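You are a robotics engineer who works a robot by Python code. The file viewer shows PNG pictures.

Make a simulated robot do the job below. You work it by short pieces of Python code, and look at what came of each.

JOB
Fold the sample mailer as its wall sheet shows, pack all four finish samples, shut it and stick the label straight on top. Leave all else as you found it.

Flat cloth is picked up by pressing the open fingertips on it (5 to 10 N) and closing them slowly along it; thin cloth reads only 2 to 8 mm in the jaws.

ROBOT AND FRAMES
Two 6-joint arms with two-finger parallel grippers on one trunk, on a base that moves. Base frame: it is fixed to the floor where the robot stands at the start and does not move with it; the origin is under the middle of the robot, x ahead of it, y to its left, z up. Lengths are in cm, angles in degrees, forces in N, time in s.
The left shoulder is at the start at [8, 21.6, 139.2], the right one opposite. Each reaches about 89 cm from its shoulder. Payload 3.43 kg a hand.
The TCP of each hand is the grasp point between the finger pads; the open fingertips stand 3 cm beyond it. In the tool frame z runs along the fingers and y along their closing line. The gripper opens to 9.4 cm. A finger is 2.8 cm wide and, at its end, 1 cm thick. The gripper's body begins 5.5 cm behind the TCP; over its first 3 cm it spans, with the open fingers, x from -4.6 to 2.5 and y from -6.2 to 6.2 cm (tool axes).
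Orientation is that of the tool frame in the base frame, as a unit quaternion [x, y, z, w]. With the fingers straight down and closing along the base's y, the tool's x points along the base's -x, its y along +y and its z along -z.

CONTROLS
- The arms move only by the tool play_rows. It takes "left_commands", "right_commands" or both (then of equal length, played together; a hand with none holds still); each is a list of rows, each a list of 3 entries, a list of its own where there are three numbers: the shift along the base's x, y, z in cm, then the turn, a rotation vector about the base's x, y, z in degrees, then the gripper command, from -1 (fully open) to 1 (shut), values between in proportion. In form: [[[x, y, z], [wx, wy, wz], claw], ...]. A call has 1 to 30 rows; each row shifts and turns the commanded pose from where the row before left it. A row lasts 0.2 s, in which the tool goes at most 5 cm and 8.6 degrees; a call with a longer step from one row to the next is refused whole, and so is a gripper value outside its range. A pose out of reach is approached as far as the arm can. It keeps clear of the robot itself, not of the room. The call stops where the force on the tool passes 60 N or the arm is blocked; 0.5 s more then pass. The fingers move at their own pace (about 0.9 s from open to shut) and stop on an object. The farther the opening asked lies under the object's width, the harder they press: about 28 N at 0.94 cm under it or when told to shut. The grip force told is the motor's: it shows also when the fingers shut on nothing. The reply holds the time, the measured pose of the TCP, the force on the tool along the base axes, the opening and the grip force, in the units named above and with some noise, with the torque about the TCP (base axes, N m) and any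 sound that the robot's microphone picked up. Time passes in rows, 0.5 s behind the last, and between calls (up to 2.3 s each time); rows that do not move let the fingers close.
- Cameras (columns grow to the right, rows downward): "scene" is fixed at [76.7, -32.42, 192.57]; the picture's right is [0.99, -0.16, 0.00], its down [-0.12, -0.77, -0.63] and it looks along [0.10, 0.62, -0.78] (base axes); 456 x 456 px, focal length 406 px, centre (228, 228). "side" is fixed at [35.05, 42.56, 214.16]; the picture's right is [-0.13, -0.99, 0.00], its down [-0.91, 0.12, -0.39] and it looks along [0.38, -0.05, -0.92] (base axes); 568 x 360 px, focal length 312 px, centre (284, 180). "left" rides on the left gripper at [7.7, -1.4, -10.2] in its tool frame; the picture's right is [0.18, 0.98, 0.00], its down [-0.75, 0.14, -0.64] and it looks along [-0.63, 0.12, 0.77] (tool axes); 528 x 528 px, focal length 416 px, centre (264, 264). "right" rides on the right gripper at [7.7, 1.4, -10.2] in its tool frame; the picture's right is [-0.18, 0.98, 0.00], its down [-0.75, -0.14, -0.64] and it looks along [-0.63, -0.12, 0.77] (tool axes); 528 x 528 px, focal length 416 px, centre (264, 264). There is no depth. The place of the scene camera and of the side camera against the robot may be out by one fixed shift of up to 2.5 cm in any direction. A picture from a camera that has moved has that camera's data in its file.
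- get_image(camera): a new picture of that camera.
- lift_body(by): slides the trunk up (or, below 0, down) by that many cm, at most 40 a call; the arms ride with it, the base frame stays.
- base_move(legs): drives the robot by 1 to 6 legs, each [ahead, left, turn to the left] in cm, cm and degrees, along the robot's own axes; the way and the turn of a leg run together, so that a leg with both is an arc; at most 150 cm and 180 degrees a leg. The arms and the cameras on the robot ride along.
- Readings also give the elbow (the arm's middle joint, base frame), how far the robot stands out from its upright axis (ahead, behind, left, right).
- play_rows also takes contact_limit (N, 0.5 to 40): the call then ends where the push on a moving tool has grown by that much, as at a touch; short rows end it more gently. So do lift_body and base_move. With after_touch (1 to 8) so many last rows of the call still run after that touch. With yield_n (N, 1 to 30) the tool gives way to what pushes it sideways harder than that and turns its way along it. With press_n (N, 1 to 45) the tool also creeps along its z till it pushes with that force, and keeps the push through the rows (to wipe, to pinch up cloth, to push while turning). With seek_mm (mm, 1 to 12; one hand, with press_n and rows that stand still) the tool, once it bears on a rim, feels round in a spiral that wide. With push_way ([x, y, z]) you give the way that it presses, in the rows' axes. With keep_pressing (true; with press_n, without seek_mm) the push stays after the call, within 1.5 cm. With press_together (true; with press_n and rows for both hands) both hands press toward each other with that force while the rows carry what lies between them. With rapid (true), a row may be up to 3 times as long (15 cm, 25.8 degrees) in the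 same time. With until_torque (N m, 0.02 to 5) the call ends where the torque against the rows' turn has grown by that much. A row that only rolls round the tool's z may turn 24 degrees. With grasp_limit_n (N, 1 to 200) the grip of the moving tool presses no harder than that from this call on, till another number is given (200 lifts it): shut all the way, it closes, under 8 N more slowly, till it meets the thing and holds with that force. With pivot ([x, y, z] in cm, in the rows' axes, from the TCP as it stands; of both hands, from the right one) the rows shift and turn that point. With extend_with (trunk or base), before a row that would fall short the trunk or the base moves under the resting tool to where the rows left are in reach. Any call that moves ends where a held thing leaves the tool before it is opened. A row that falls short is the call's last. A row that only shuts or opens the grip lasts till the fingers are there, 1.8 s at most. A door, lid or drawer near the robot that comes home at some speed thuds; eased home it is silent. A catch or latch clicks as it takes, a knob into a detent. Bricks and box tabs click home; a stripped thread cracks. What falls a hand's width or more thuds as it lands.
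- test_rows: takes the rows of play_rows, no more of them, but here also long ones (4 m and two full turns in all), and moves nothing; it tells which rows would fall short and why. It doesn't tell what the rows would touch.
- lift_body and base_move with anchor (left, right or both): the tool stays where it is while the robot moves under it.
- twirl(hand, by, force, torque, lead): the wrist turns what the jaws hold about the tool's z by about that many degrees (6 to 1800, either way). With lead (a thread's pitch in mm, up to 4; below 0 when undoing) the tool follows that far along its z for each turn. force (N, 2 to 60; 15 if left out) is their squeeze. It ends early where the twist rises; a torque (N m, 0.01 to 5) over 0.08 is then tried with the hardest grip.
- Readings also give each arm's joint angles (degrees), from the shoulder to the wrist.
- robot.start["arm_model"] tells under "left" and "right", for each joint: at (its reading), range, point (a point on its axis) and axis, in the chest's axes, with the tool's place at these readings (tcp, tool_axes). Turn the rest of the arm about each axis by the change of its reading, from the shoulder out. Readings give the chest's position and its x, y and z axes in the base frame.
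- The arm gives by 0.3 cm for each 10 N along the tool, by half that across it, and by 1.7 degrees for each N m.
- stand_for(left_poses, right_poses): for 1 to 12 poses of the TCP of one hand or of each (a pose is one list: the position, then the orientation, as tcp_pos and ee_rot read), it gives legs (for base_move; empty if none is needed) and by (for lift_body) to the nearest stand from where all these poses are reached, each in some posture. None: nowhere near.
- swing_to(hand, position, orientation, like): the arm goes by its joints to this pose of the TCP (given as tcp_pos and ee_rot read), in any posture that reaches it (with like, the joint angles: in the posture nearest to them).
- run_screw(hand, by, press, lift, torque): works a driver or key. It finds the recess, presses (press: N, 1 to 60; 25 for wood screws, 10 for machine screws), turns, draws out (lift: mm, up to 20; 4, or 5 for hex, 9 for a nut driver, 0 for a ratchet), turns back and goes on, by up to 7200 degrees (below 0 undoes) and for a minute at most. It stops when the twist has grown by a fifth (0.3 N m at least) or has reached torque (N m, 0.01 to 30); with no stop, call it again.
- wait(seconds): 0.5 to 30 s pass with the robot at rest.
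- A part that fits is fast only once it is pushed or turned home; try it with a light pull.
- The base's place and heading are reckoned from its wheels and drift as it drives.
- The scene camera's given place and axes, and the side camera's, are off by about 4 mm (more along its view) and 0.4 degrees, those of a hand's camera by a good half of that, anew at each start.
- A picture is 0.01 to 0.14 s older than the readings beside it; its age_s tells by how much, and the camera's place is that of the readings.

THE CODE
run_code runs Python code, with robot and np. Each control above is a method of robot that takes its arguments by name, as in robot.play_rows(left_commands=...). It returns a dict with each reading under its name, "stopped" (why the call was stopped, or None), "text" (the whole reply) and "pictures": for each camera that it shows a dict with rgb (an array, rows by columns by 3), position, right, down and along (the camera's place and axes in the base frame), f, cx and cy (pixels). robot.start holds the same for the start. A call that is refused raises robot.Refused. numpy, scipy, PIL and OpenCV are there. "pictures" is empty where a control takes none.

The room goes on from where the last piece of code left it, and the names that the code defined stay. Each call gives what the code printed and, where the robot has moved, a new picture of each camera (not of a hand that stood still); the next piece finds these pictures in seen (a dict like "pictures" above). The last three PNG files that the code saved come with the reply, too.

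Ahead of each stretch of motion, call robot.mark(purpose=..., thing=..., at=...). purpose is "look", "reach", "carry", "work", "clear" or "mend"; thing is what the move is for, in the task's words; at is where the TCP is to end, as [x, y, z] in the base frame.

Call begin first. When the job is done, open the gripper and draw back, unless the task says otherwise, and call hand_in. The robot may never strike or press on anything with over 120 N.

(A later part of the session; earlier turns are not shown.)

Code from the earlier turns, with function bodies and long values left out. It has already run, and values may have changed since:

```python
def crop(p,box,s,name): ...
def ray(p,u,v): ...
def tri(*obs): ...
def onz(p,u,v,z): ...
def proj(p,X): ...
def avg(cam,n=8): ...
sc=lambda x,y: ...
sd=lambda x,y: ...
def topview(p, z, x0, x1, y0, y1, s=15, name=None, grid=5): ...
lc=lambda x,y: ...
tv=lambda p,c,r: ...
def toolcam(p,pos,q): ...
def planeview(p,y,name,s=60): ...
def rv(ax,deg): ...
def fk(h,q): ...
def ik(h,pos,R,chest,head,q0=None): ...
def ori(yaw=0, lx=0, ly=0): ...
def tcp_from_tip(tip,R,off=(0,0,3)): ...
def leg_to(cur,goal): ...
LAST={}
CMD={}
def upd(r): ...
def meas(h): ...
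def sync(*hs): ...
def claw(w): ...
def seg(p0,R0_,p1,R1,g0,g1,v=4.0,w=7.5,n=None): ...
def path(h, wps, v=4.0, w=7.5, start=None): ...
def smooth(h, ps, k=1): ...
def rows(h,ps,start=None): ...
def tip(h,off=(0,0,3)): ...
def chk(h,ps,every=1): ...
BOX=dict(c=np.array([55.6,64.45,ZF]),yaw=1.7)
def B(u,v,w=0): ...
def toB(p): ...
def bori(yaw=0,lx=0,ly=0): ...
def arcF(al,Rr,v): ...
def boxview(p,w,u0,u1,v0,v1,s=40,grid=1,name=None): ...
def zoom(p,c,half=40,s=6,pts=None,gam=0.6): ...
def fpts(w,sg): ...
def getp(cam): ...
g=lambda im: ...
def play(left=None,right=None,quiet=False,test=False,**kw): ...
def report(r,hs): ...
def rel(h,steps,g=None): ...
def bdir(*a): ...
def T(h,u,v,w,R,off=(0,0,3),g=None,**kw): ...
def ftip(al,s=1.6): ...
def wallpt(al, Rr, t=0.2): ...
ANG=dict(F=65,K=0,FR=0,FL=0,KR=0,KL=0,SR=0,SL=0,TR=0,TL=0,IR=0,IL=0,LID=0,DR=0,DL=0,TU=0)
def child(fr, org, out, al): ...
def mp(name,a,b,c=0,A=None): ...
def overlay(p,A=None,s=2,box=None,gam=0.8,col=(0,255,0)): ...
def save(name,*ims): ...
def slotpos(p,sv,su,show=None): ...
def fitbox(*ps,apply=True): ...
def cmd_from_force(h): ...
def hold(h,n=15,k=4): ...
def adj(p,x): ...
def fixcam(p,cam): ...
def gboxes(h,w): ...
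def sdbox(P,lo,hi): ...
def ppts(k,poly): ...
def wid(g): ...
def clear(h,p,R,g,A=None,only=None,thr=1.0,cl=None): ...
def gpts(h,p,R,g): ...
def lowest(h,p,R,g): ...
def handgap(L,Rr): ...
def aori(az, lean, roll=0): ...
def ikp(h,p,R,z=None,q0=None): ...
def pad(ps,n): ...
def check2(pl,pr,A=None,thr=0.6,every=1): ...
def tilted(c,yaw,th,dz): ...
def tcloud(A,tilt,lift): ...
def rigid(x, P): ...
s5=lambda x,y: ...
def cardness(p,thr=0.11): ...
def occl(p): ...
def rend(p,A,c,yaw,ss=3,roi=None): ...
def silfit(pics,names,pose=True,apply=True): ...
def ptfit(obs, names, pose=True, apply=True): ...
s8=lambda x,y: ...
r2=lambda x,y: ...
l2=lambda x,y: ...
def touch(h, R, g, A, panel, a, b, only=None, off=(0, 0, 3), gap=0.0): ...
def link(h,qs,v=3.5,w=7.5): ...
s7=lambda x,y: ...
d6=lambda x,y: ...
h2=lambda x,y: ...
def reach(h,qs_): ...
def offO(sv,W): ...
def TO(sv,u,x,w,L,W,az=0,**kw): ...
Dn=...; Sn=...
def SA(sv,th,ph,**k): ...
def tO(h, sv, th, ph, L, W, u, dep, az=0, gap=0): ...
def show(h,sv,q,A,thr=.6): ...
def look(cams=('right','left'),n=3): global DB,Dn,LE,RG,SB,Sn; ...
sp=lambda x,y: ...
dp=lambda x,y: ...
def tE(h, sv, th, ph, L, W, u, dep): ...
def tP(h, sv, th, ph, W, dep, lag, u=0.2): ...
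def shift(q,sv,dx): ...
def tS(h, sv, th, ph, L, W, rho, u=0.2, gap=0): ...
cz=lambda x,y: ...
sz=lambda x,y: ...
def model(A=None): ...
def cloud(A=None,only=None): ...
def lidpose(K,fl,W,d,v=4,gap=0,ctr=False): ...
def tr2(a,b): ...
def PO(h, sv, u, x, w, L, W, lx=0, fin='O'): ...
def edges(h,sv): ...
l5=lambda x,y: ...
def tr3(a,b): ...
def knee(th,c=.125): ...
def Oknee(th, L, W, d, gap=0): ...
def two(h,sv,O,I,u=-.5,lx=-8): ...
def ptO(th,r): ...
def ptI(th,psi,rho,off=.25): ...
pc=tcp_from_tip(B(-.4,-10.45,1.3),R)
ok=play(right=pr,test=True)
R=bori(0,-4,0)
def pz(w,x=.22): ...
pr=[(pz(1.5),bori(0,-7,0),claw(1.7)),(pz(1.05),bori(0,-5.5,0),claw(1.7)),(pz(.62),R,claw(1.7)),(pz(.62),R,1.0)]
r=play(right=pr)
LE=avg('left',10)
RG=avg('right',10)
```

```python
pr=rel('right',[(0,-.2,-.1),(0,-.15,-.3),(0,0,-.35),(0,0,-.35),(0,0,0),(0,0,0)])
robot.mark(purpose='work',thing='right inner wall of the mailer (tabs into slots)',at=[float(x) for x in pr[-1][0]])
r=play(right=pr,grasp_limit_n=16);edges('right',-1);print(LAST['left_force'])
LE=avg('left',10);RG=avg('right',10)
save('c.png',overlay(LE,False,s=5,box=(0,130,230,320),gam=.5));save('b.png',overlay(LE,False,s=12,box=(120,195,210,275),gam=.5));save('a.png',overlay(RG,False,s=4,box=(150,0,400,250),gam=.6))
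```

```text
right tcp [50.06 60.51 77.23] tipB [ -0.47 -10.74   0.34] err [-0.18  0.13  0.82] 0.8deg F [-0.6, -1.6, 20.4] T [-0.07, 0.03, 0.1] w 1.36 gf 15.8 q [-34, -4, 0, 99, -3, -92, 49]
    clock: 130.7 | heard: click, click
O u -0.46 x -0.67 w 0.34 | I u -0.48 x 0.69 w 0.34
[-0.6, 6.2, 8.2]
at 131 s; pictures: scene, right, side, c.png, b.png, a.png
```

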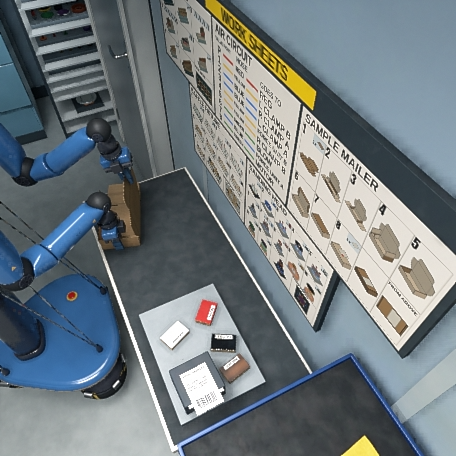

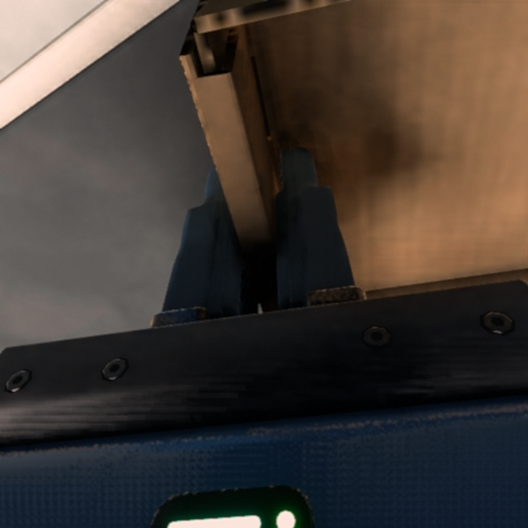

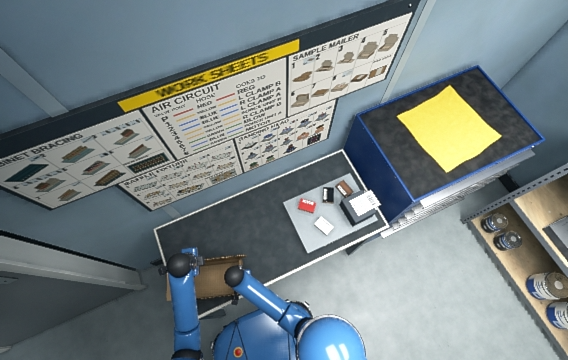

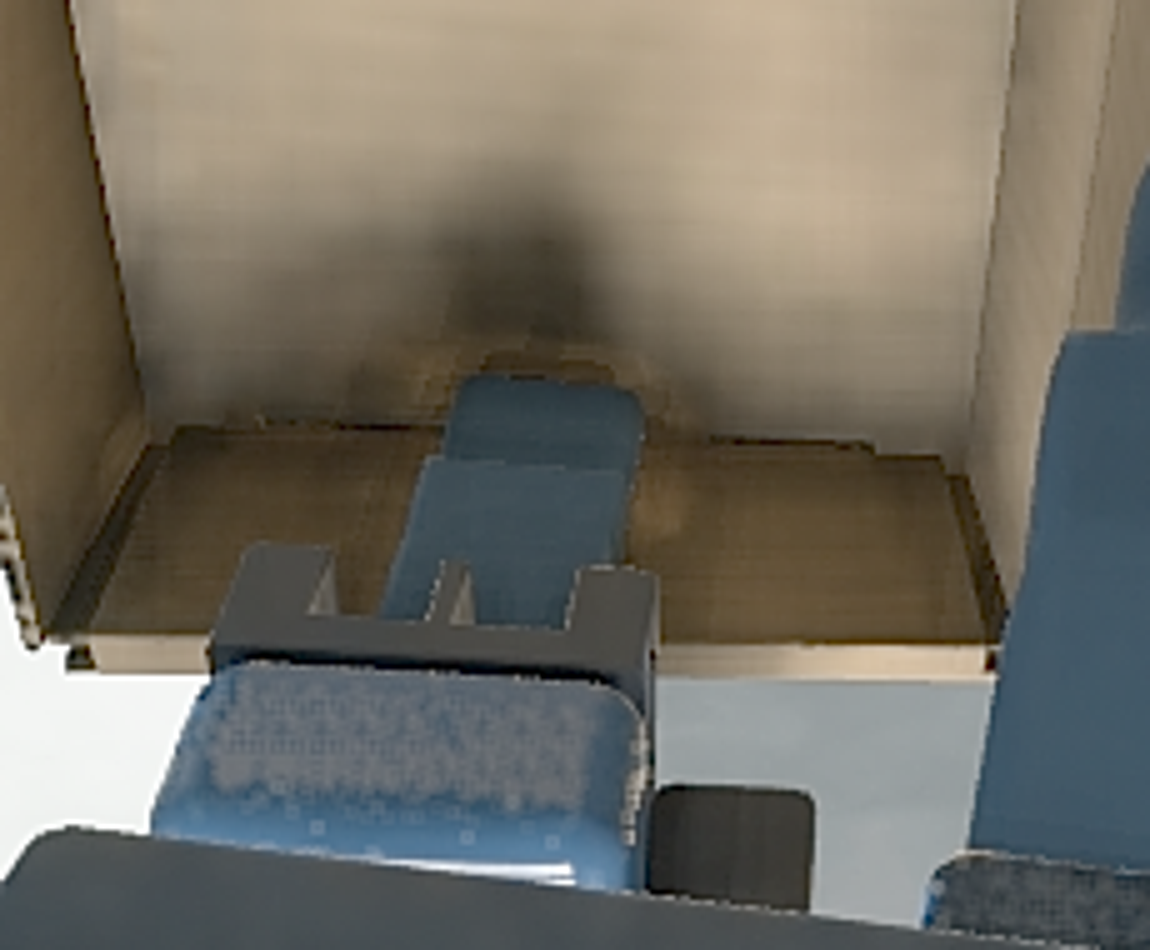

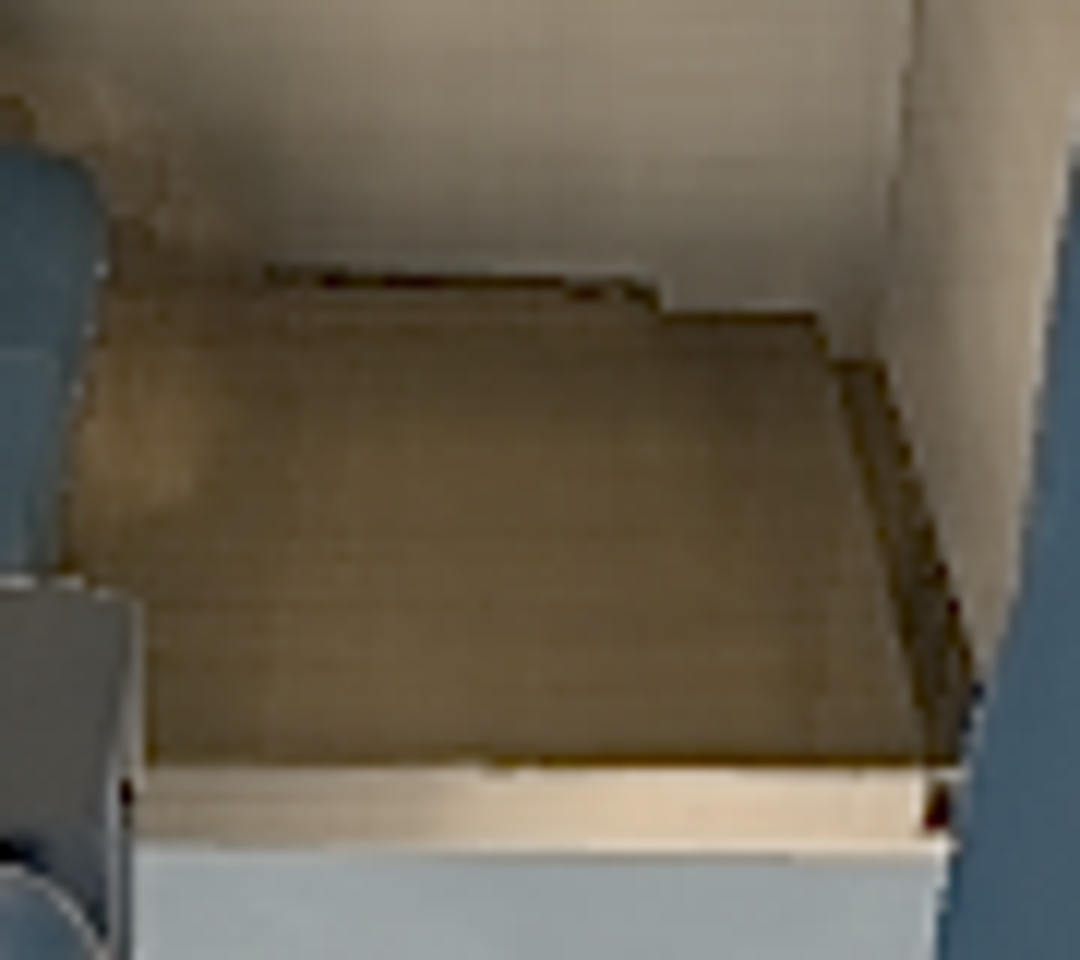

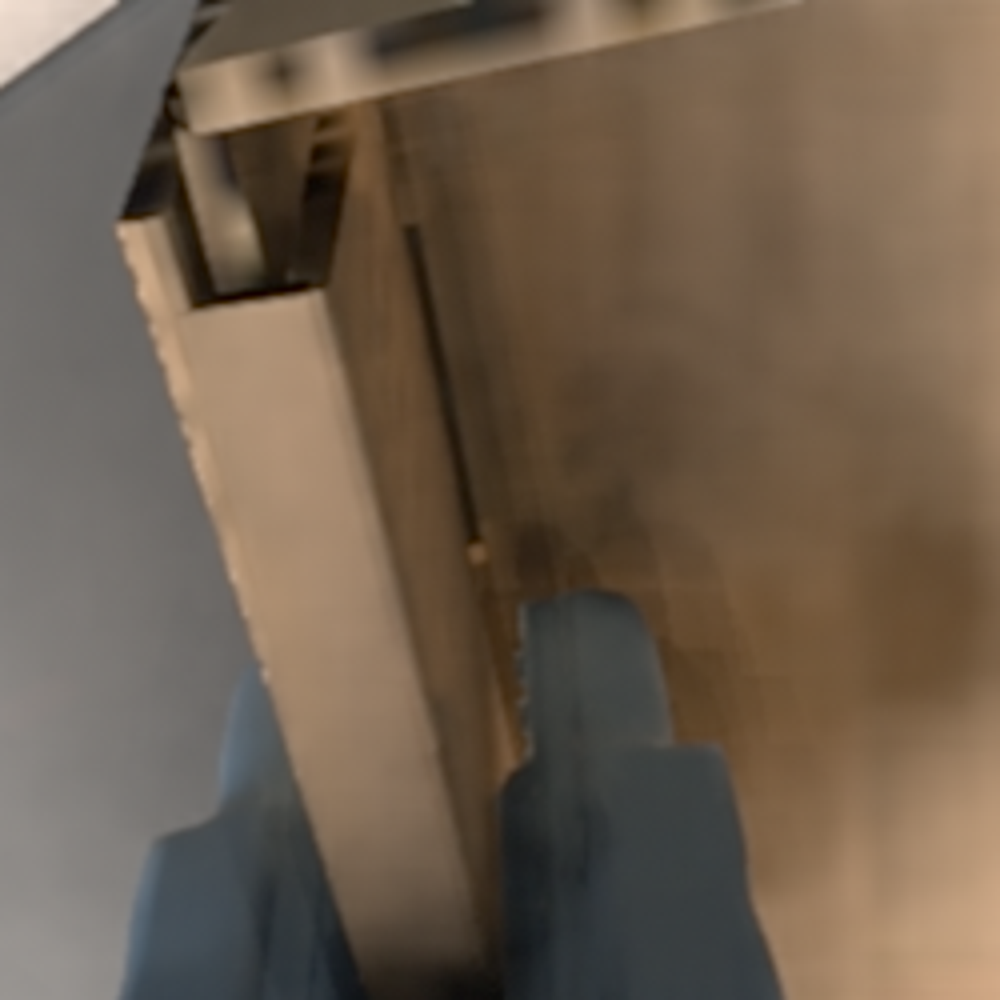

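```python
look()
ANG.update(SR=90,TR=90,IR=90,FR=90,KR=90,F=85,K=86)
obs=[(LE,l5(262,419),'floor',(-9.93,-4.8,.125)),(LE,l5(873,444),'floor',(-9.93,4.8,.125)),(LE,l5(72,5),'floor',(-10,-6.43,.125),(10,-6.43,.125)),(LE,l5(140,400),'floor',(-10,-6.43,.125),(10,-6.43,.125)),(LE,l5(1012,10),'floor',(-10,6.43,.125),(10,6.43,.125)),(LE,l5(975,400),'floor',(-10,6.43,.125),(10,6.43,.125)),
(LE,l5(68,672),'SR',(-6.72,5.35,-.125)),(LE,l5(990,681),'SR',(-6,5.35,-.125),(6,5.35,-.125)),(LE,l5(40,645),'F',(-10.5,5.15,.125))]
ptfit(obs,['F'])
edges('right',-1)
print('door',[onz(Dn,u,v,0).round(0) for u,v in((140,295),(100,283),(0,330))],[onz(Sn,u,v,0).round(0) for u,v in((150,175),(135,130),(70,137))])
tb=np.array([[34.8,85.9,73.65],[76.5,99,73.65],[45.2,53.9,73.65]]);print([toB(p).round(1) for p in tb])
look();save('a.png',topview(Dn,73.7,25,100,45,135,s=10))
```

```text
fit [-0.16 -0.13  1.23] {'F': 83.2} max res 0.4
{'c': array([50.88244719, 71.10833035, 73.9       ]), 'yaw': np.float64(-0.3456022772254346)}
O u -0.54 x -0.53 w 0.34 | I u -0.52 x 0.83 w 0.34
door [array([ 56., 136.,   0.]), array([ 67., 162.,   0.]), array([ 46., 221.,   0.])] [array([ 53., 175.,   0.]), array([ 43., 225.,   0.]), array([ -5., 224.,   0.])]
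[array([-16.2,  14.7,  -0.2]), array([25.4, 28. , -0.2]), array([ -5.6, -17.2,  -0.2])]
at 131 s; pictures: c.png, b.png, a.png
```

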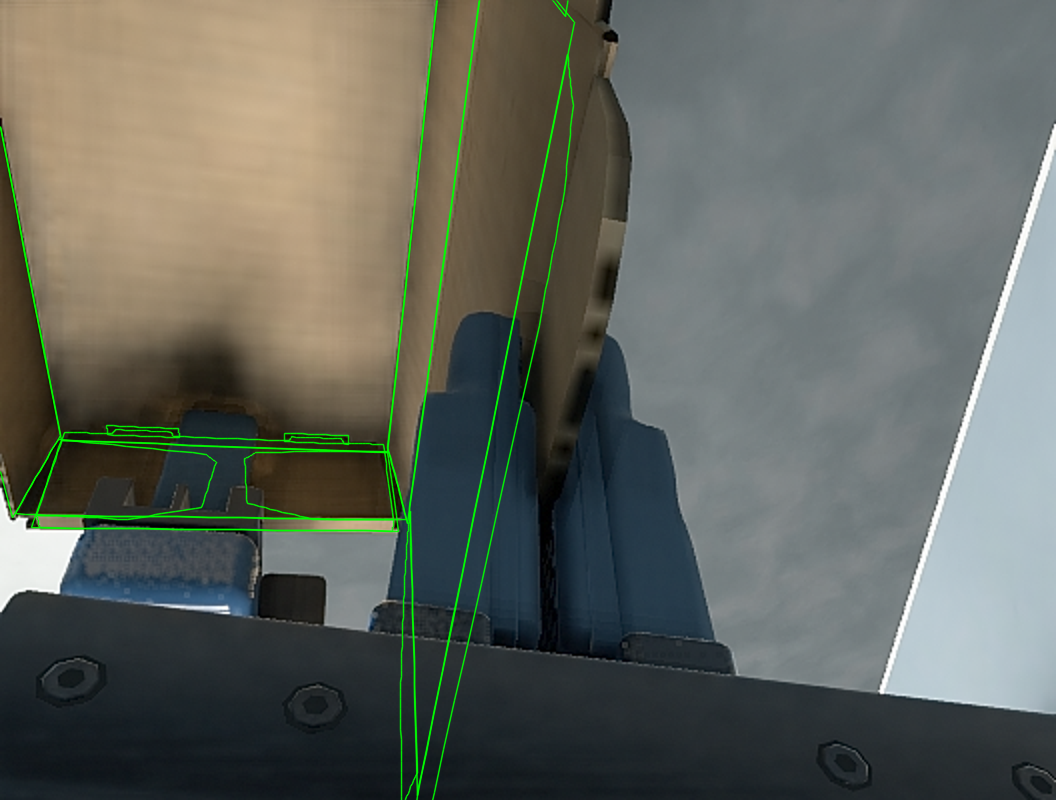

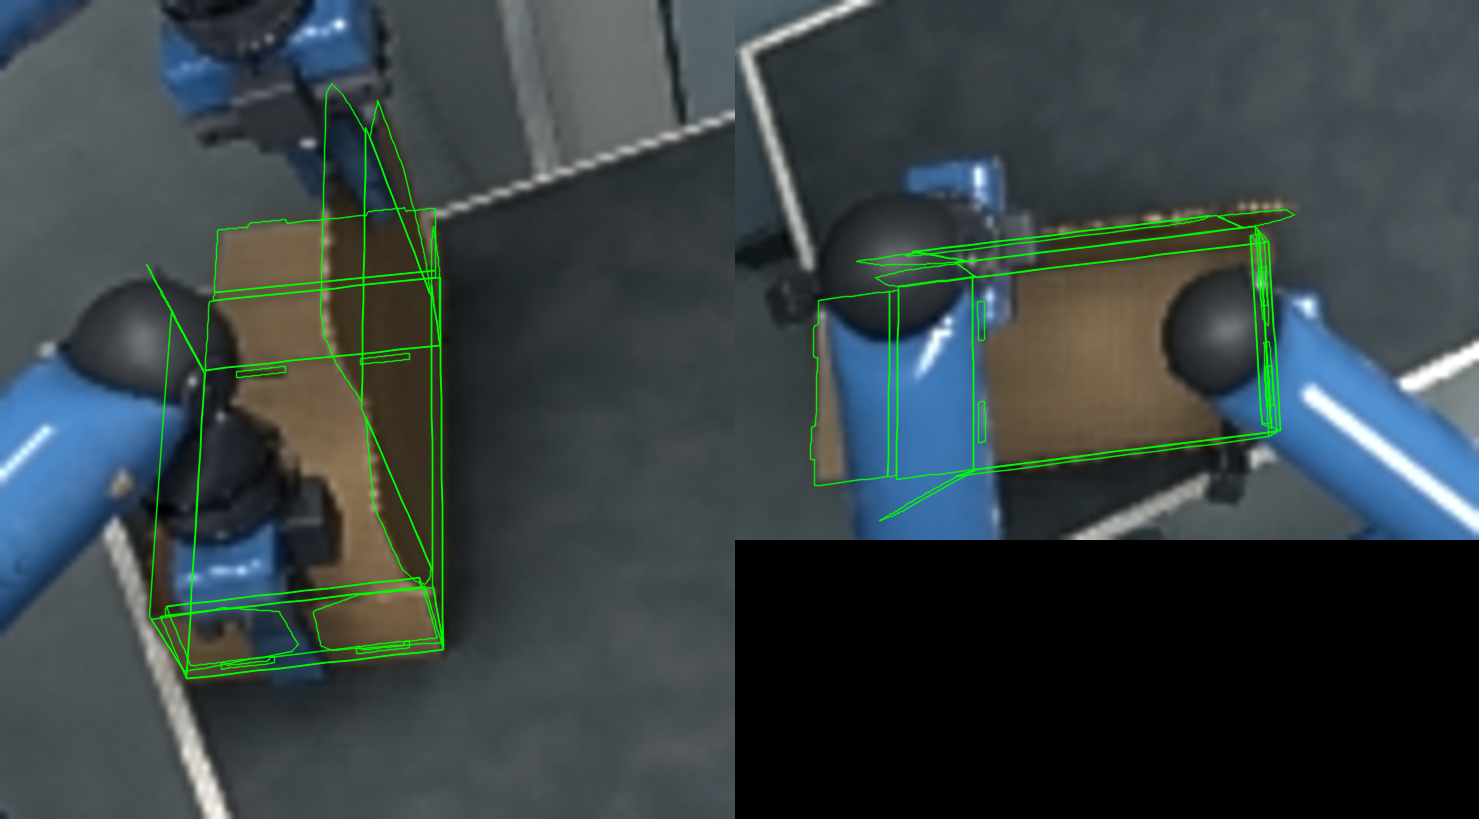

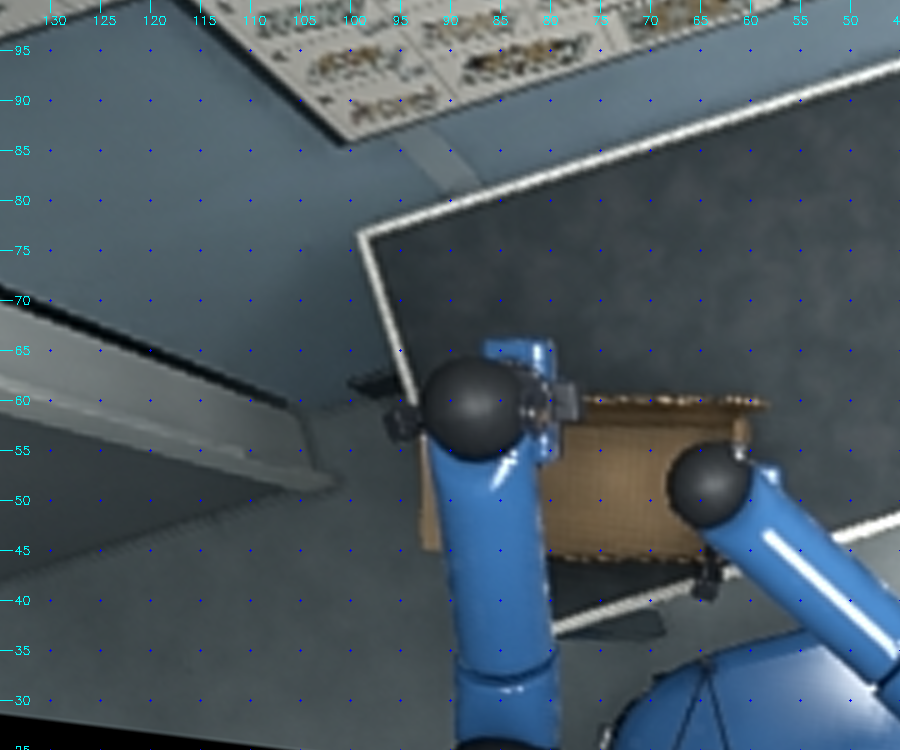

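```python
ANG.update(K=84,LID=2,TU=2,F=83)
def earpose(nm,be,lx,ly,a=1.5,b=4.5,gap=0,yaw=0):
    R=bori(yaw,lx,ly);A={nm:be};q=touch('left',R,1.0,A,nm,a,b,gap=gap);return q,A
KE=[(0,0,42,1.1),(0,-2,42,0),(14,-6,42,0),(28,-11,42,0),(42,-16,41,0),(56,-20,39,0),(70,-22,35,0),(84,-23,30,0),(98,-23,24,0),(112,-22,18,0),(126,-21,12,0),(140,-20,7,0),(153,-19,3,0),(163,-18,0,0)]
oR=(*meas('right'),claw(1.3))
ke=[]
for be,lx,ly,gap in KE:
    q,A=earpose('KL',be,lx,ly,gap=gap);ke.append(q)
    print(be,toB(q[0]+q[1]@[0,0,3]).round(1),[c for c in clear('left',*q,A=A,thr=1.2) if c[1]!='KL'][:4],ikp('left',*q[:2]),handgap(q,oR))
```

```text
0 [ 9.7 15.   1.1] [] m21 [14, 32, 40, 36, -94, -33] 20.7
0 [ 8.6 15.   1.2] [(0.85, 'SL', 'fp'), (1.13, 'TL', 'fp')] m19 [15, 27, 48, 37, -96, -32] 20.4
14 [ 7.5 15.3  1.3] [(0.48, 'SL', 'fp'), (0.49, 'TL', 'fp'), (0.83, 'IL', 'fp'), (1.18, 'SL', 'fm')] m19 [17, 22, 57, 39, -96, -31] 20.5
28 [ 6.2 15.4  1.4] [(0.52, 'SL', 'fp'), (0.54, 'TL', 'fp'), (0.9, 'IL', 'fp')] m20 [19, 16, 65, 41, -95, -31] 20.3
42 [ 5.  15.   1.5] [(0.58, 'SL', 'fp'), (0.79, 'TL', 'fp')] m22 [20, 10, 73, 43, -93, -30] 19.7
56 [ 3.9 14.4  1.7] [(0.64, 'SL', 'fp')] m25 [20, 5, 80, 43, -90, -30] 18.5
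70 [ 3.  13.5  1.8] [(0.74, 'SL', 'fp')] m28 [19, 0, 87, 41, -87, -29] 16.8
84 [ 2.4 12.3  1.8] [(0.84, 'SL', 'fp')] m31 [16, -4, 93, 37, -84, -27] 14.8
98 [ 2.1 11.   1.8] [(0.94, 'SL', 'fp')] m35 [11, -7, 98, 31, -80, -23] 12.5
112 [ 2.1 10.   1.9] [(1.05, 'SL', 'fp'), (1.05, 'floor', 'fp')] m37 [5, -8, 101, 24, -78, -18] 10.6
126 [2.2 9.  1.8] [(1.15, 'floor', 'fp')] m38 [-1, -9, 103, 16, -77, -13] 8.8
140 [2.6 8.1 1.8] [] m39 [-6, -9, 104, 10, -76, -8] 7.2
153 [3.3 7.2 1.7] [] m38 [-11, -7, 103, 4, -77, -4] 5.8
163 [3.9 6.7 1.7] [] m37 [-14, -6, 102, 0, -78, -1] 4.9
at 131 s; pictures: none, as the robot has not moved
```

```python
robot.mark(purpose='work',thing='right wall of the mailer (hold down)',at=[float(x) for x in CMD['right'][0]])
cR=CMD['right']
r=play(right=[(cR[0],cR[1],1.0)]*3,press_n=32,keep_pressing=True,push_way=[0,0,-1],grasp_limit_n=200)
pm,Rm=meas('right');CMD['right']=(np.r_[cR[0][:2],pm[2]-0.04*LAST['right_force'][2]],cR[1])
pL,RL0=CMD['left']
pl=[(pL+[0,0,.2],RL0,claw(4)),(pL+np.array(bdir(.2,1.2,.8)),RL0,claw(4))]
pl+=path('left',[T('left',7.5,13,20,bori(-75,-12,8),g=claw(3)),T('left',10,20.5,15.5,bori(-40,-8,22),g=1.0),T('left',10.3,19,7.5,bori(-8,-2,38),g=1.0),T('left',10,16.5,3,bori(0,0,42),g=1.0)],start=pl[-1],v=4,w=7.8)
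check2(pl,None,A=dict(K=84,LID=0,TU=0),thr=1.2)
ok=play(left=pl,test=True);print(len(pl),ok)
if ok:
    robot.mark(purpose='reach',thing='left back ear of the mailer',at=[float(x) for x in pl[-1][0]])
    r=play(left=pl);sync('left');print(LAST['right_force']);ANG.update(K=84,LID=0,TU=0);look(('left','right'))
```

```text
right tcp [50.17 60.55 77.08] tipB [ -0.42 -10.55   0.19] err [-0.07  0.17  0.51] 0.6deg F [-0.7, -3.6, 34.0] T [-0.08, 0.19, 0.18] w 1.33 gf 27.5 q [-33, -4, 0, 99, -3, -92, 49]
    clock: 131.6
hand gap min 5.7
   left 0 [(-0.52, 'TU', 'fp'), (-0.33, 'TU', 'fp2'), (0.55, 'LID', 'fp')]
   left 1 [(-0.52, 'TU', 'fp'), (-0.49, 'TU', 'fp2'), (1.13, 'LID', 'fp')]
   left 2 [(-0.64, 'TU', 'fp2'), (-0.52, 'TU', 'fp')]
   left 3 [(0.08, 'TU', 'fp'), (0.77, 'TU', 'fp2')]
left n 18 max err 0.60 min margin 0 [ 15.  33.   0.  42.  36. -97. -32.]
left hand would fall short: row 4, 5 (row 4: joint 5 at its end (1 is at the shoulder); short by 1.0 cm and 2.0 degrees; another posture of the arm reaches the last pose; with extend_with the robot looks for a place from which the rows are in reach)
18 False
at 132 s; pictures: scene, side
```

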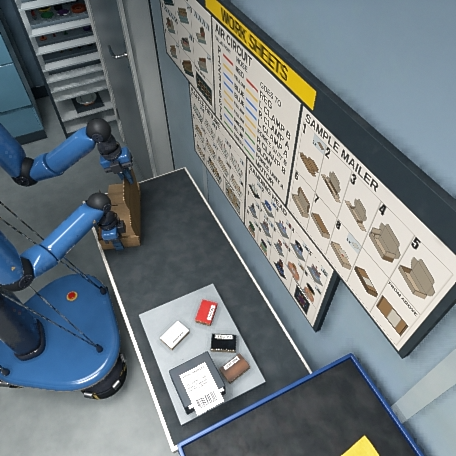

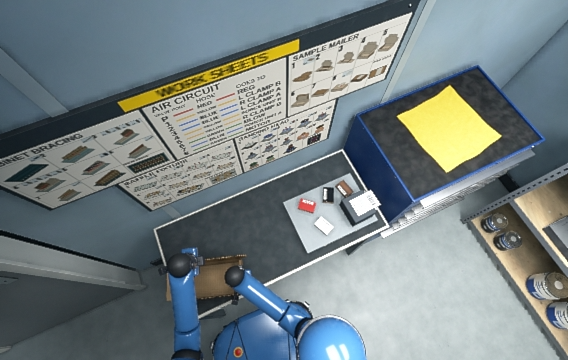

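```python
pl=[(pL+[0,0,.2],RL0,claw(4)),(pL+np.array(bdir(1.0,.8,.4)),bori(-90,-14,1),claw(4.5))]
pl+=path('left',[T('left',9.3,8.5,19,bori(-88,-17,5),g=claw(4.5)),T('left',9.8,14,19,bori(-76,-18,10),g=claw(3)),T('left',10.5,20.5,15.5,bori(-42,-11,23),g=1.0),T('left',10.3,19,7.5,bori(-8,-2,38),g=1.0),T('left',10,16.5,3,bori(0,0,42),g=1.0)],start=pl[-1],v=4.3,w=8)
check2(pl,None,A=dict(K=84,LID=0,TU=0),thr=1.2)
ok=play(left=pl,test=True);print(len(pl),ok)
if ok:
    robot.mark(purpose='reach',thing='left back ear of the mailer',at=[float(x) for x in pl[-1][0]])
    r=play(left=pl);sync('left');print(LAST['right_force']);ANG.update(K=84,LID=0,TU=0);look(('left','right'))
```

```text
hand gap min 5.7
   left 0 [(-0.52, 'TU', 'fp'), (-0.33, 'TU', 'fp2'), (0.55, 'LID', 'fp')]
   left 1 [(-0.5, 'TU', 'fp2'), (0.06, 'TU', 'fp')]
   left 2 [(0.48, 'TU', 'fp2'), (0.93, 'TU', 'fp')]
   left 3 [(1.19, 'TU', 'fm')]
   left 4 [(0.57, 'TU', 'fm'), (1.02, 'LID', 'fm')]
left n 18 max err 0.00 min margin 2 [ 15.  33.   0.  42.  36. -97. -32.]
18 True
left tcp [61.07 89.53 79.07] tipB [10.08 16.46  2.96] err [ 0.08 -0.03 -0.06] 0.5deg F [-0.6, -0.9, -0.2] T [-0.01, -0.02, -0.01] w 0.02 gf 20.4 q [15, 32, 0, 42, 36, -97, -32]
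    clock: 135.6
[-2.2, -3.4, 32.4]
at 136 s; pictures: scene, left, side, a.png, c.png, b.png
```

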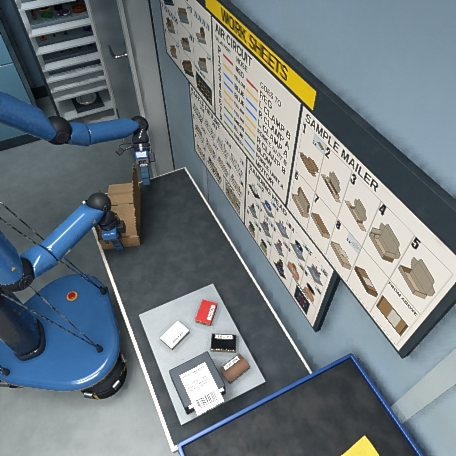

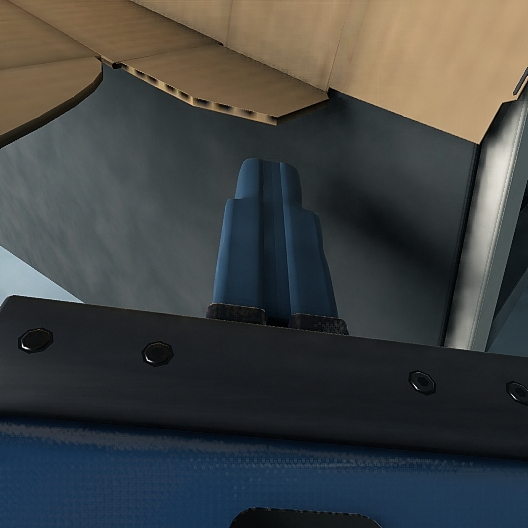

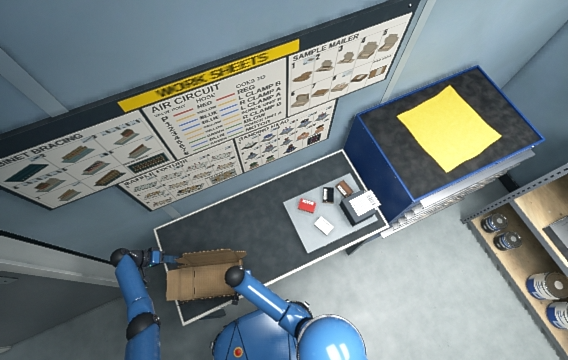

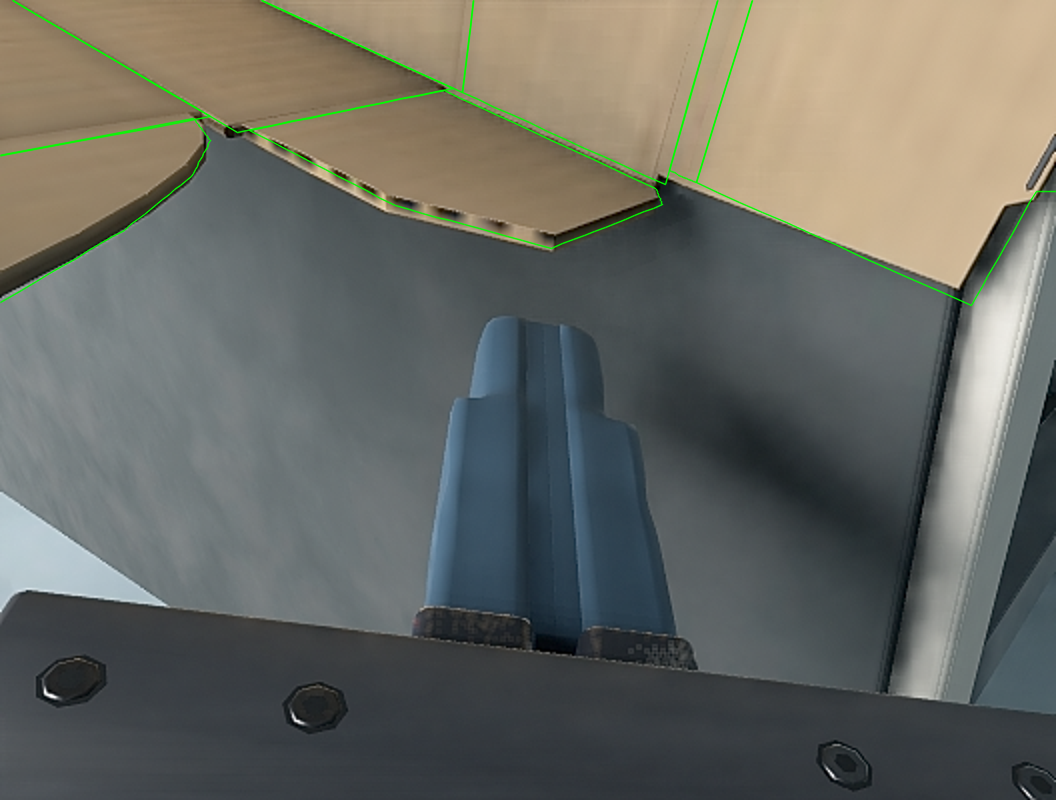

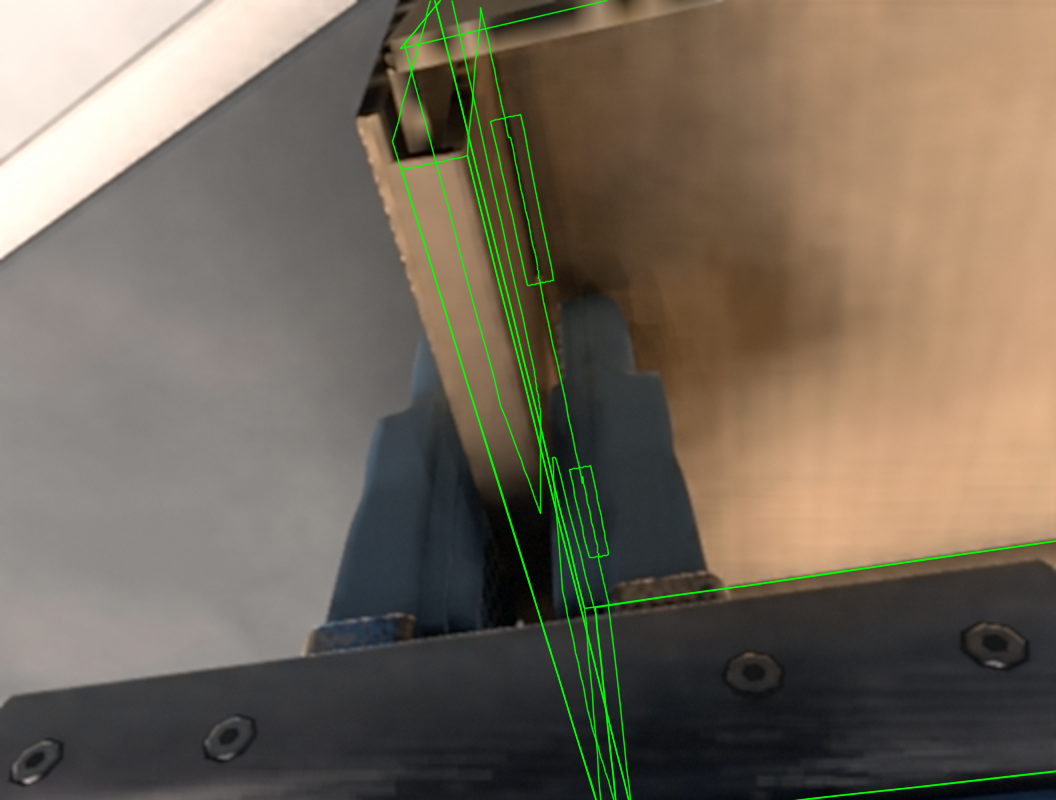

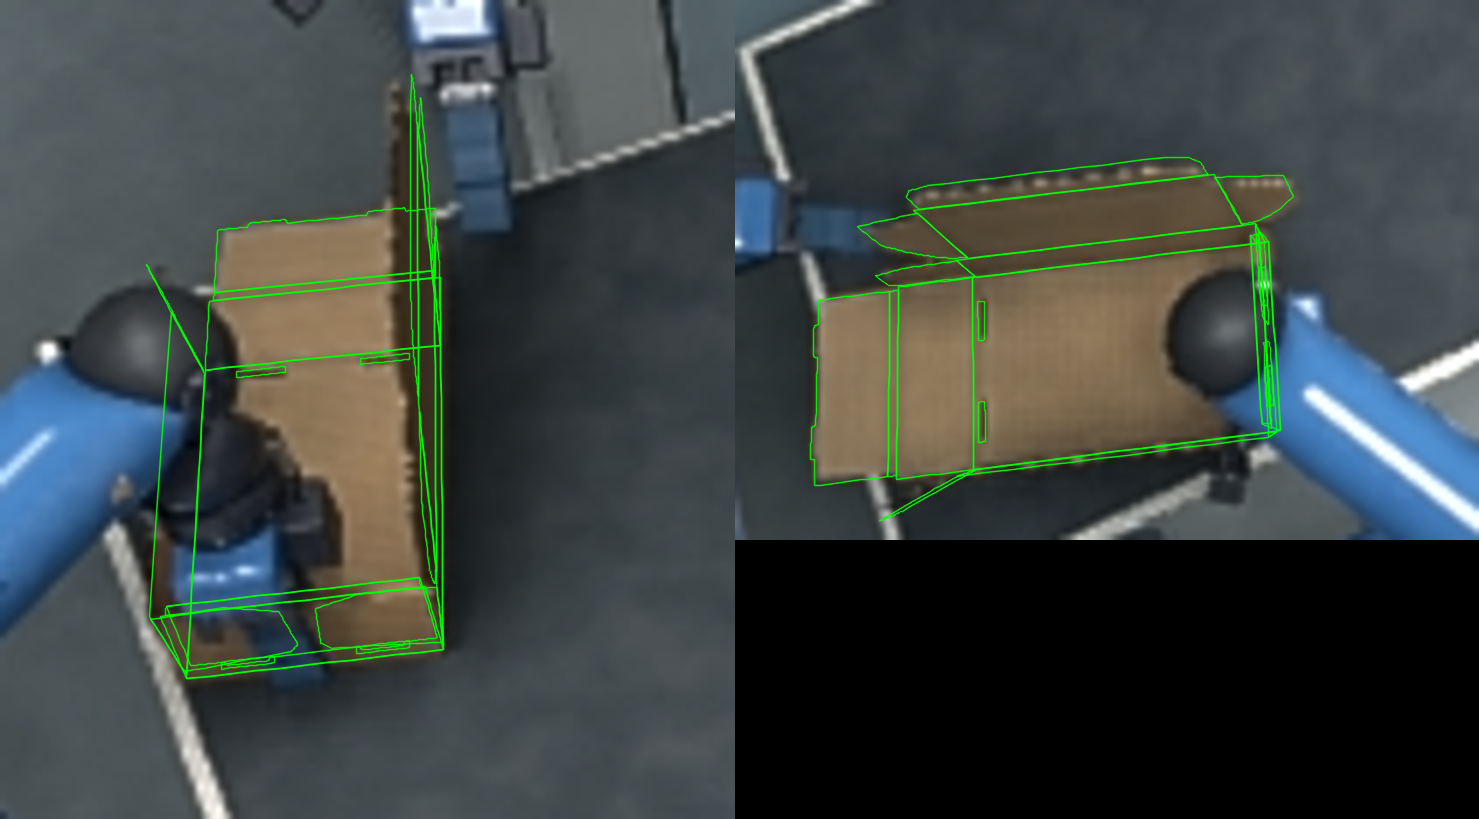

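```python
BOX['c']=B(0,-.12,0);ANG.update(K=84.5,LID=1.5,TU=3)
KE=[(0,-1,42,.5),(6,-4,42,0),(20,-9,42,0),(34,-14,42,0),(48,-18,40,0),(62,-21,37,0),(76,-23,33,0),(90,-23,27,0),(104,-23,21,0),(118,-22,15,0),(132,-21,10,0),(145,-20,5,0),(156,-19,2,0),(164,-18,0,0)]
ke=[]
for be,lx,ly,gap in KE:
    q,A=earpose('KL',be,lx,ly,gap=gap);ke.append(q);c=[c for c in clear('left',*q,A=A,thr=.9) if c[1] not in('KL','SL','TL','IL')]
    if c: print(be,c)
pl=link('left',ke,w=8)
back=[earpose('KL',150,-17,1,a=2.6)[0],earpose('KL',135,-16,4,a=4.6)[0]]
out=path('left',[T('left',1.0,9.5,7.2,bori(0,-14,7),g=1.0),T('left',-4.5,12,7.6,bori(0,-12,10),g=1.0),T('left',-10.5,13.6,7.0,bori(0,-10,10),g=1.0),T('left',-11.6,13.8,4,bori(0,-10,8),g=1.0)],start=back[-1],v=4)
check2(back+out,None,A=dict(KL=80),thr=.9)
FE=[(-22,-10,8,1.0),(-16,-10,8,0),(0,-10,9,0),(16,-10,11,0),(32,-9,13,0),(48,-8,15,0),(64,-6,16,0),(80,-4,16,0),(96,-2,15,0),(112,0,12,0),(128,2,9,0),(142,4,6,0),(154,5,3,0),(163,5,1,0)]
for be,lx,ly,gap in FE:
    q,A=earpose('FL',be,lx,ly,gap=gap);A['KL']=80
    print(be,toB(q[0]+q[1]@[0,0,3]).round(1),[c for c in clear('left',*q,A=A,thr=.9) if c[1]!='FL'][:3],ikp('left',*q[:2]),handgap(q,oR))
ok=play(left=pl+back+out,test=True);print(len(pl),len(out),ok)
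if ok:
    robot.mark(purpose='work',thing='left back ear of the mailer',at=[float(x) for x in pl[-1][0]])
    r=play(left=pl)
    robot.mark(purpose='reach',thing='left front ear of the mailer',at=[float(x) for x in out[-1][0]])
    r=play(left=back+out);print(LAST['right_force']);ANG.update(KL=80);look(('left',))
```

```text
hand gap min 5.7
left n 9 max err 0.00 min margin 15 [ 14. -21.   0. 120.  12. -94. -27.]
-22 [-11.2  13.5   0.8] [] m27 [13, -21, 114, 12, -88, -27] 13.7
-16 [-9.7 14.3  1. ] [] m26 [13, -18, 112, 12, -89, -26] 14.0
0 [-8.2 15.   1.2] [] m25 [13, -15, 110, 13, -90, -27] 14.6
16 [-7.1 15.3  1.3] [] m23 [14, -13, 108, 14, -92, -27] 15.2
32 [-5.9 15.3  1.5] [] m21 [14, -10, 106, 16, -94, -26] 15.5
48 [-4.5 14.8  1.6] [] m20 [13, -7, 103, 17, -95, -25] 15.3
64 [-3.4 13.9  1.8] [] m18 [10, -5, 101, 17, -97, -23] 14.5
80 [-2.6 12.6  1.9] [] m17 [7, -3, 100, 17, -98, -19] 13.2
96 [-2.2 11.2  1.9] [] m16 [4, -2, 99, 15, -99, -16] 11.7
112 [-2.  10.2  1.9] [] m15 [0, -2, 99, 12, -100, -13] 10.2
128 [-2.2  9.   1.9] [] m14 [-4, -2, 99, 9, -101, -9] 8.5
142 [-2.6  8.   1.9] [] m13 [-8, -2, 99, 6, -102, -6] 7.0
154 [-3.3  7.2  1.8] [] m12 [-11, -2, 100, 3, -103, -3] 5.7
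163 [-3.9  6.7  1.7] [] m12 [-14, -3, 101, 1, -103, -1] 4.9
14 7 True
left tcp [53.86 77.62 78.4 ] tipB [3.88 6.66 1.65] err [-0.1   0.05  0.02] 0.4deg F [0.2, -0.3, -0.2] T [0.02, 0.0, 0.03] w 0.02 gf 20.7 q [-15, -6, 0, 102, 0, -77, 0]
    clock: 138.6
left tcp [38.86 85.12 80.63] tipB [-11.59  13.65   3.8 ] err [ 0.01 -0.15 -0.2 ] 0.3deg F [0.6, 0.1, 0.1] T [-0.01, 0.04, 0.05] w 0.02 gf 20.7 q [14, -21, 0, 120, 12, -93, -27]
    clock: 141.3
[-1.0, -2.8, 31.3]
at 141 s; pictures: scene, left, side, a.png, b.png
```

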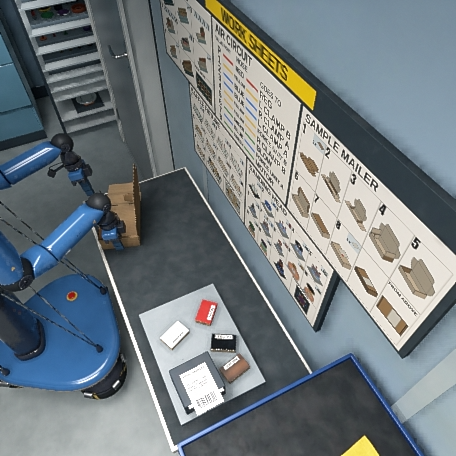

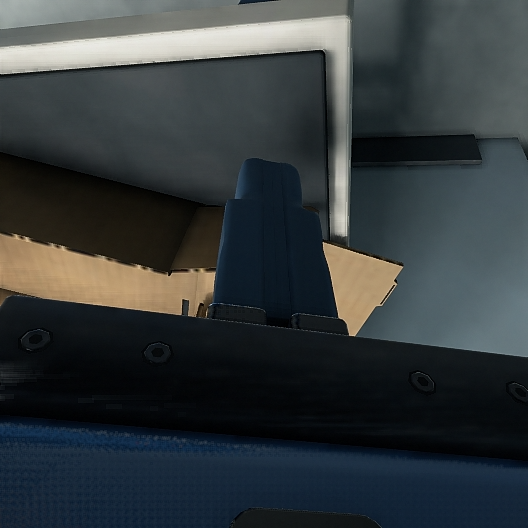

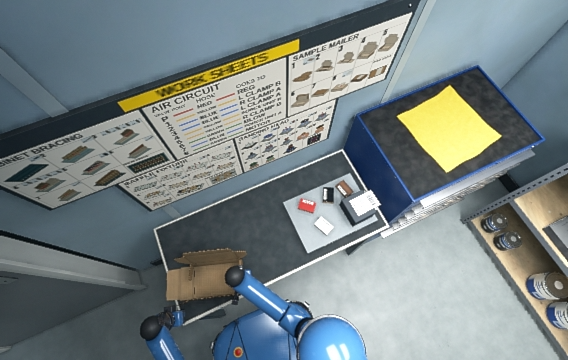

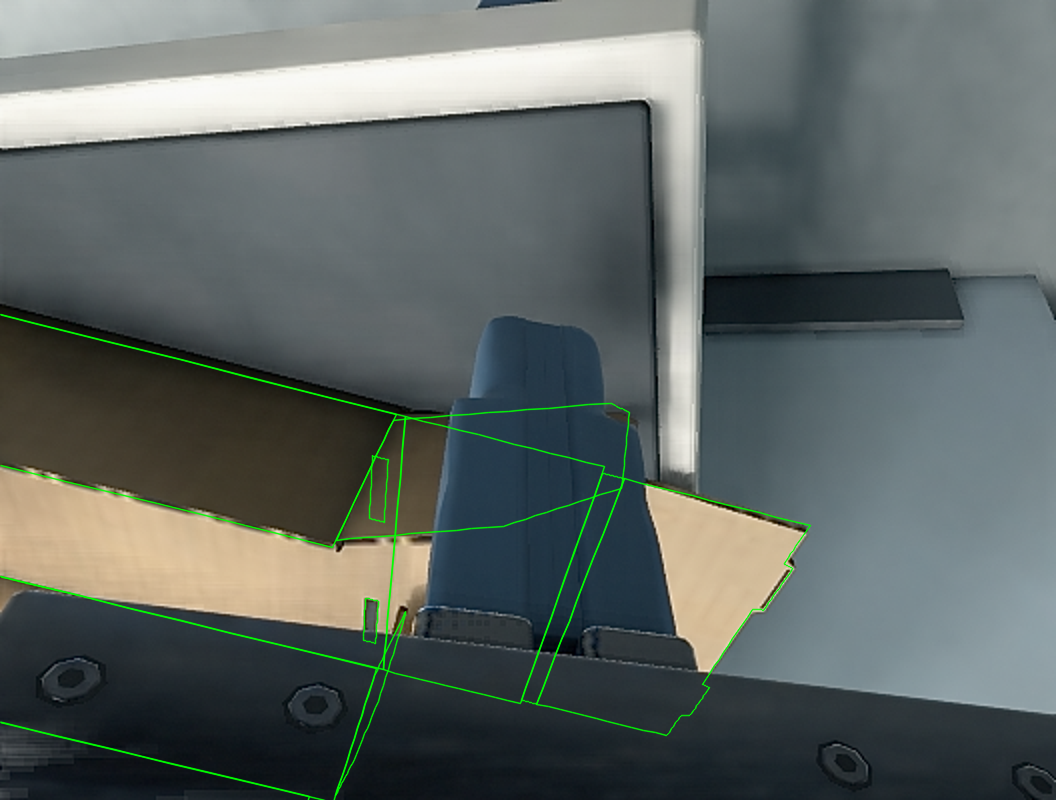

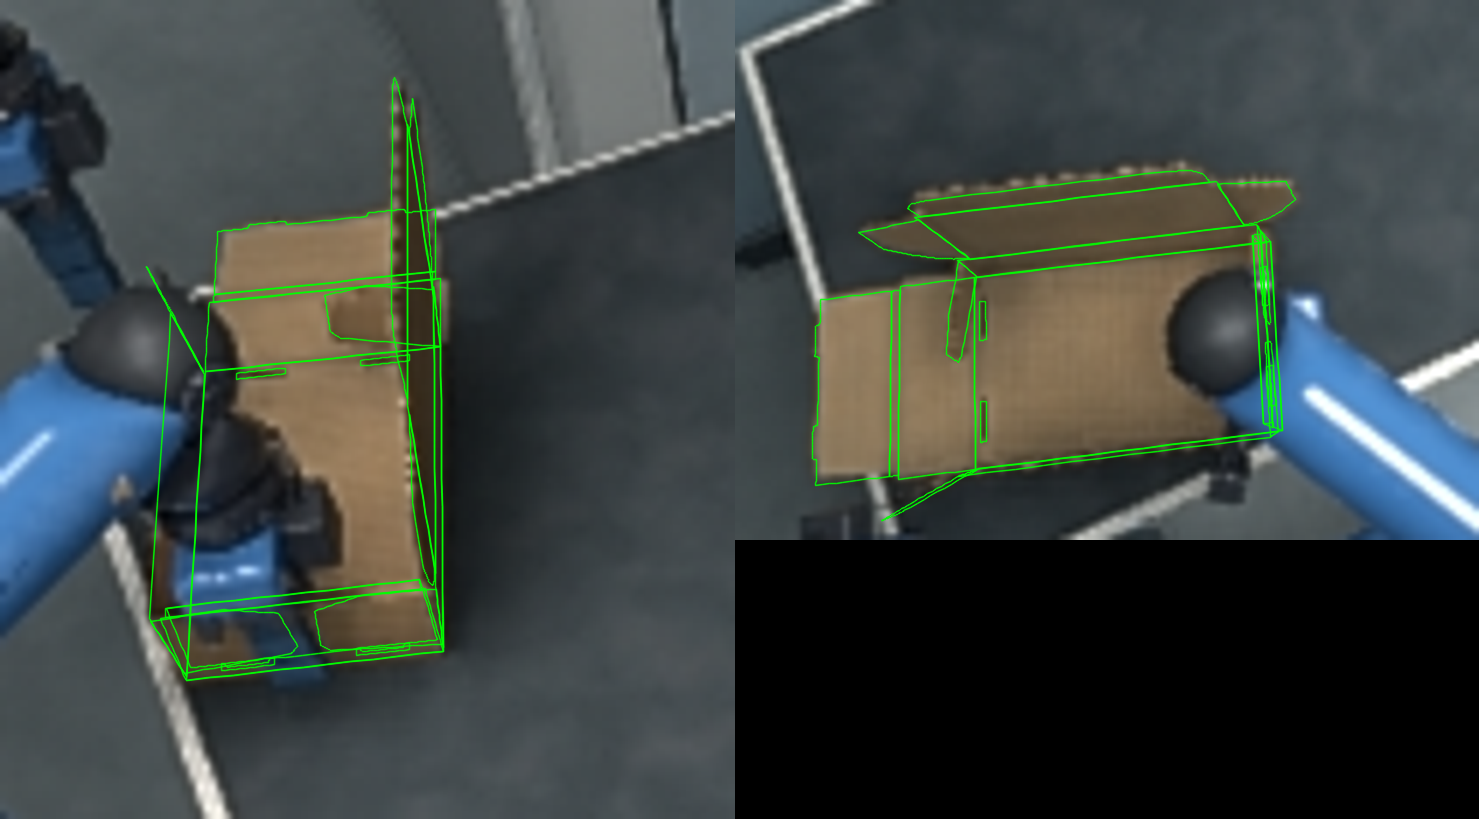

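```python
sync('left');ANG['FL']=-19
FE=[(-19,-10,8,1.0),(-10,-10,8,0),(5,-10,9,0),(20,-10,11,0),(35,-9,13,0),(50,-8,15,0),(65,-6,16,0),(80,-4,16,0),(96,-2,15,0),(112,0,12,0),(128,2,9,0),(142,4,6,0),(155,5,3,0),(166,5,1,0)]
fe=[earpose('FL',be,lx,ly,gap=gap,a=1.9 if be<10 else 1.6)[0] for be,lx,ly,gap in FE]
pl=link('left',fe,w=8)
back=[earpose('FL',152,4,2,a=2.7)[0],earpose('FL',137,3,5,a=4.7)[0]]
Rh=bori(0,-4,55)
out=path('left',[T('left',-1.8,9.8,7.3,bori(0,1,11),g=1.0),T('left',-2.3,16,7.0,bori(0,-2,26),g=1.0),T('left',-2.6,22.3,3.4,bori(0,-4,48),g=1.0),T('left',-2.6,23.4,1.2,Rh,g=1.0)],start=back[-1],v=4,w=8)
check2(back+out,None,A=dict(FL=80),thr=.9)
ok=play(left=pl+back+out,test=True);print(len(pl),len(out),ok)
if ok:
    robot.mark(purpose='work',thing='left front ear of the mailer',at=[float(x) for x in pl[-1][0]])
    r=play(left=pl)
    robot.mark(purpose='reach',thing='left side wall of the mailer',at=[float(x) for x in out[-1][0]])
    r=play(left=back+out);print(LAST['right_force']);ANG.update(FL=78);look(('left',))
```

```text
hand gap min 6.0
left n 10 max err 0.00 min margin 2 [  34.   28.    0.   39.   38. -108.  -49.]
14 8 True
left tcp [46.88 77.77 78.86] tipB [-4.28  6.71  1.97] err [-0.16  0.19  0.19] 0.6deg F [0.9, 0.3, -1.1] T [0.0, -0.03, 0.02] w 0.02 gf 20.3 q [-14, -4, 0, 103, 1, -103, -1]
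    clock: 144.5
left tcp [48.07 96.9  77.09] tipB [-2.76 23.44  1.48] err [-0.16  0.04  0.27] 0.1deg F [-0.4, 0.2, 0.3] T [0.0, 0.0, 0.02] w 0.02 gf 20.3 q [35, 27, 0, 41, 38, -108, -49]
    clock: 147.4
[-0.7, -3.7, 32.0]
at 147 s; pictures: scene, left, side, a.png, b.png
```

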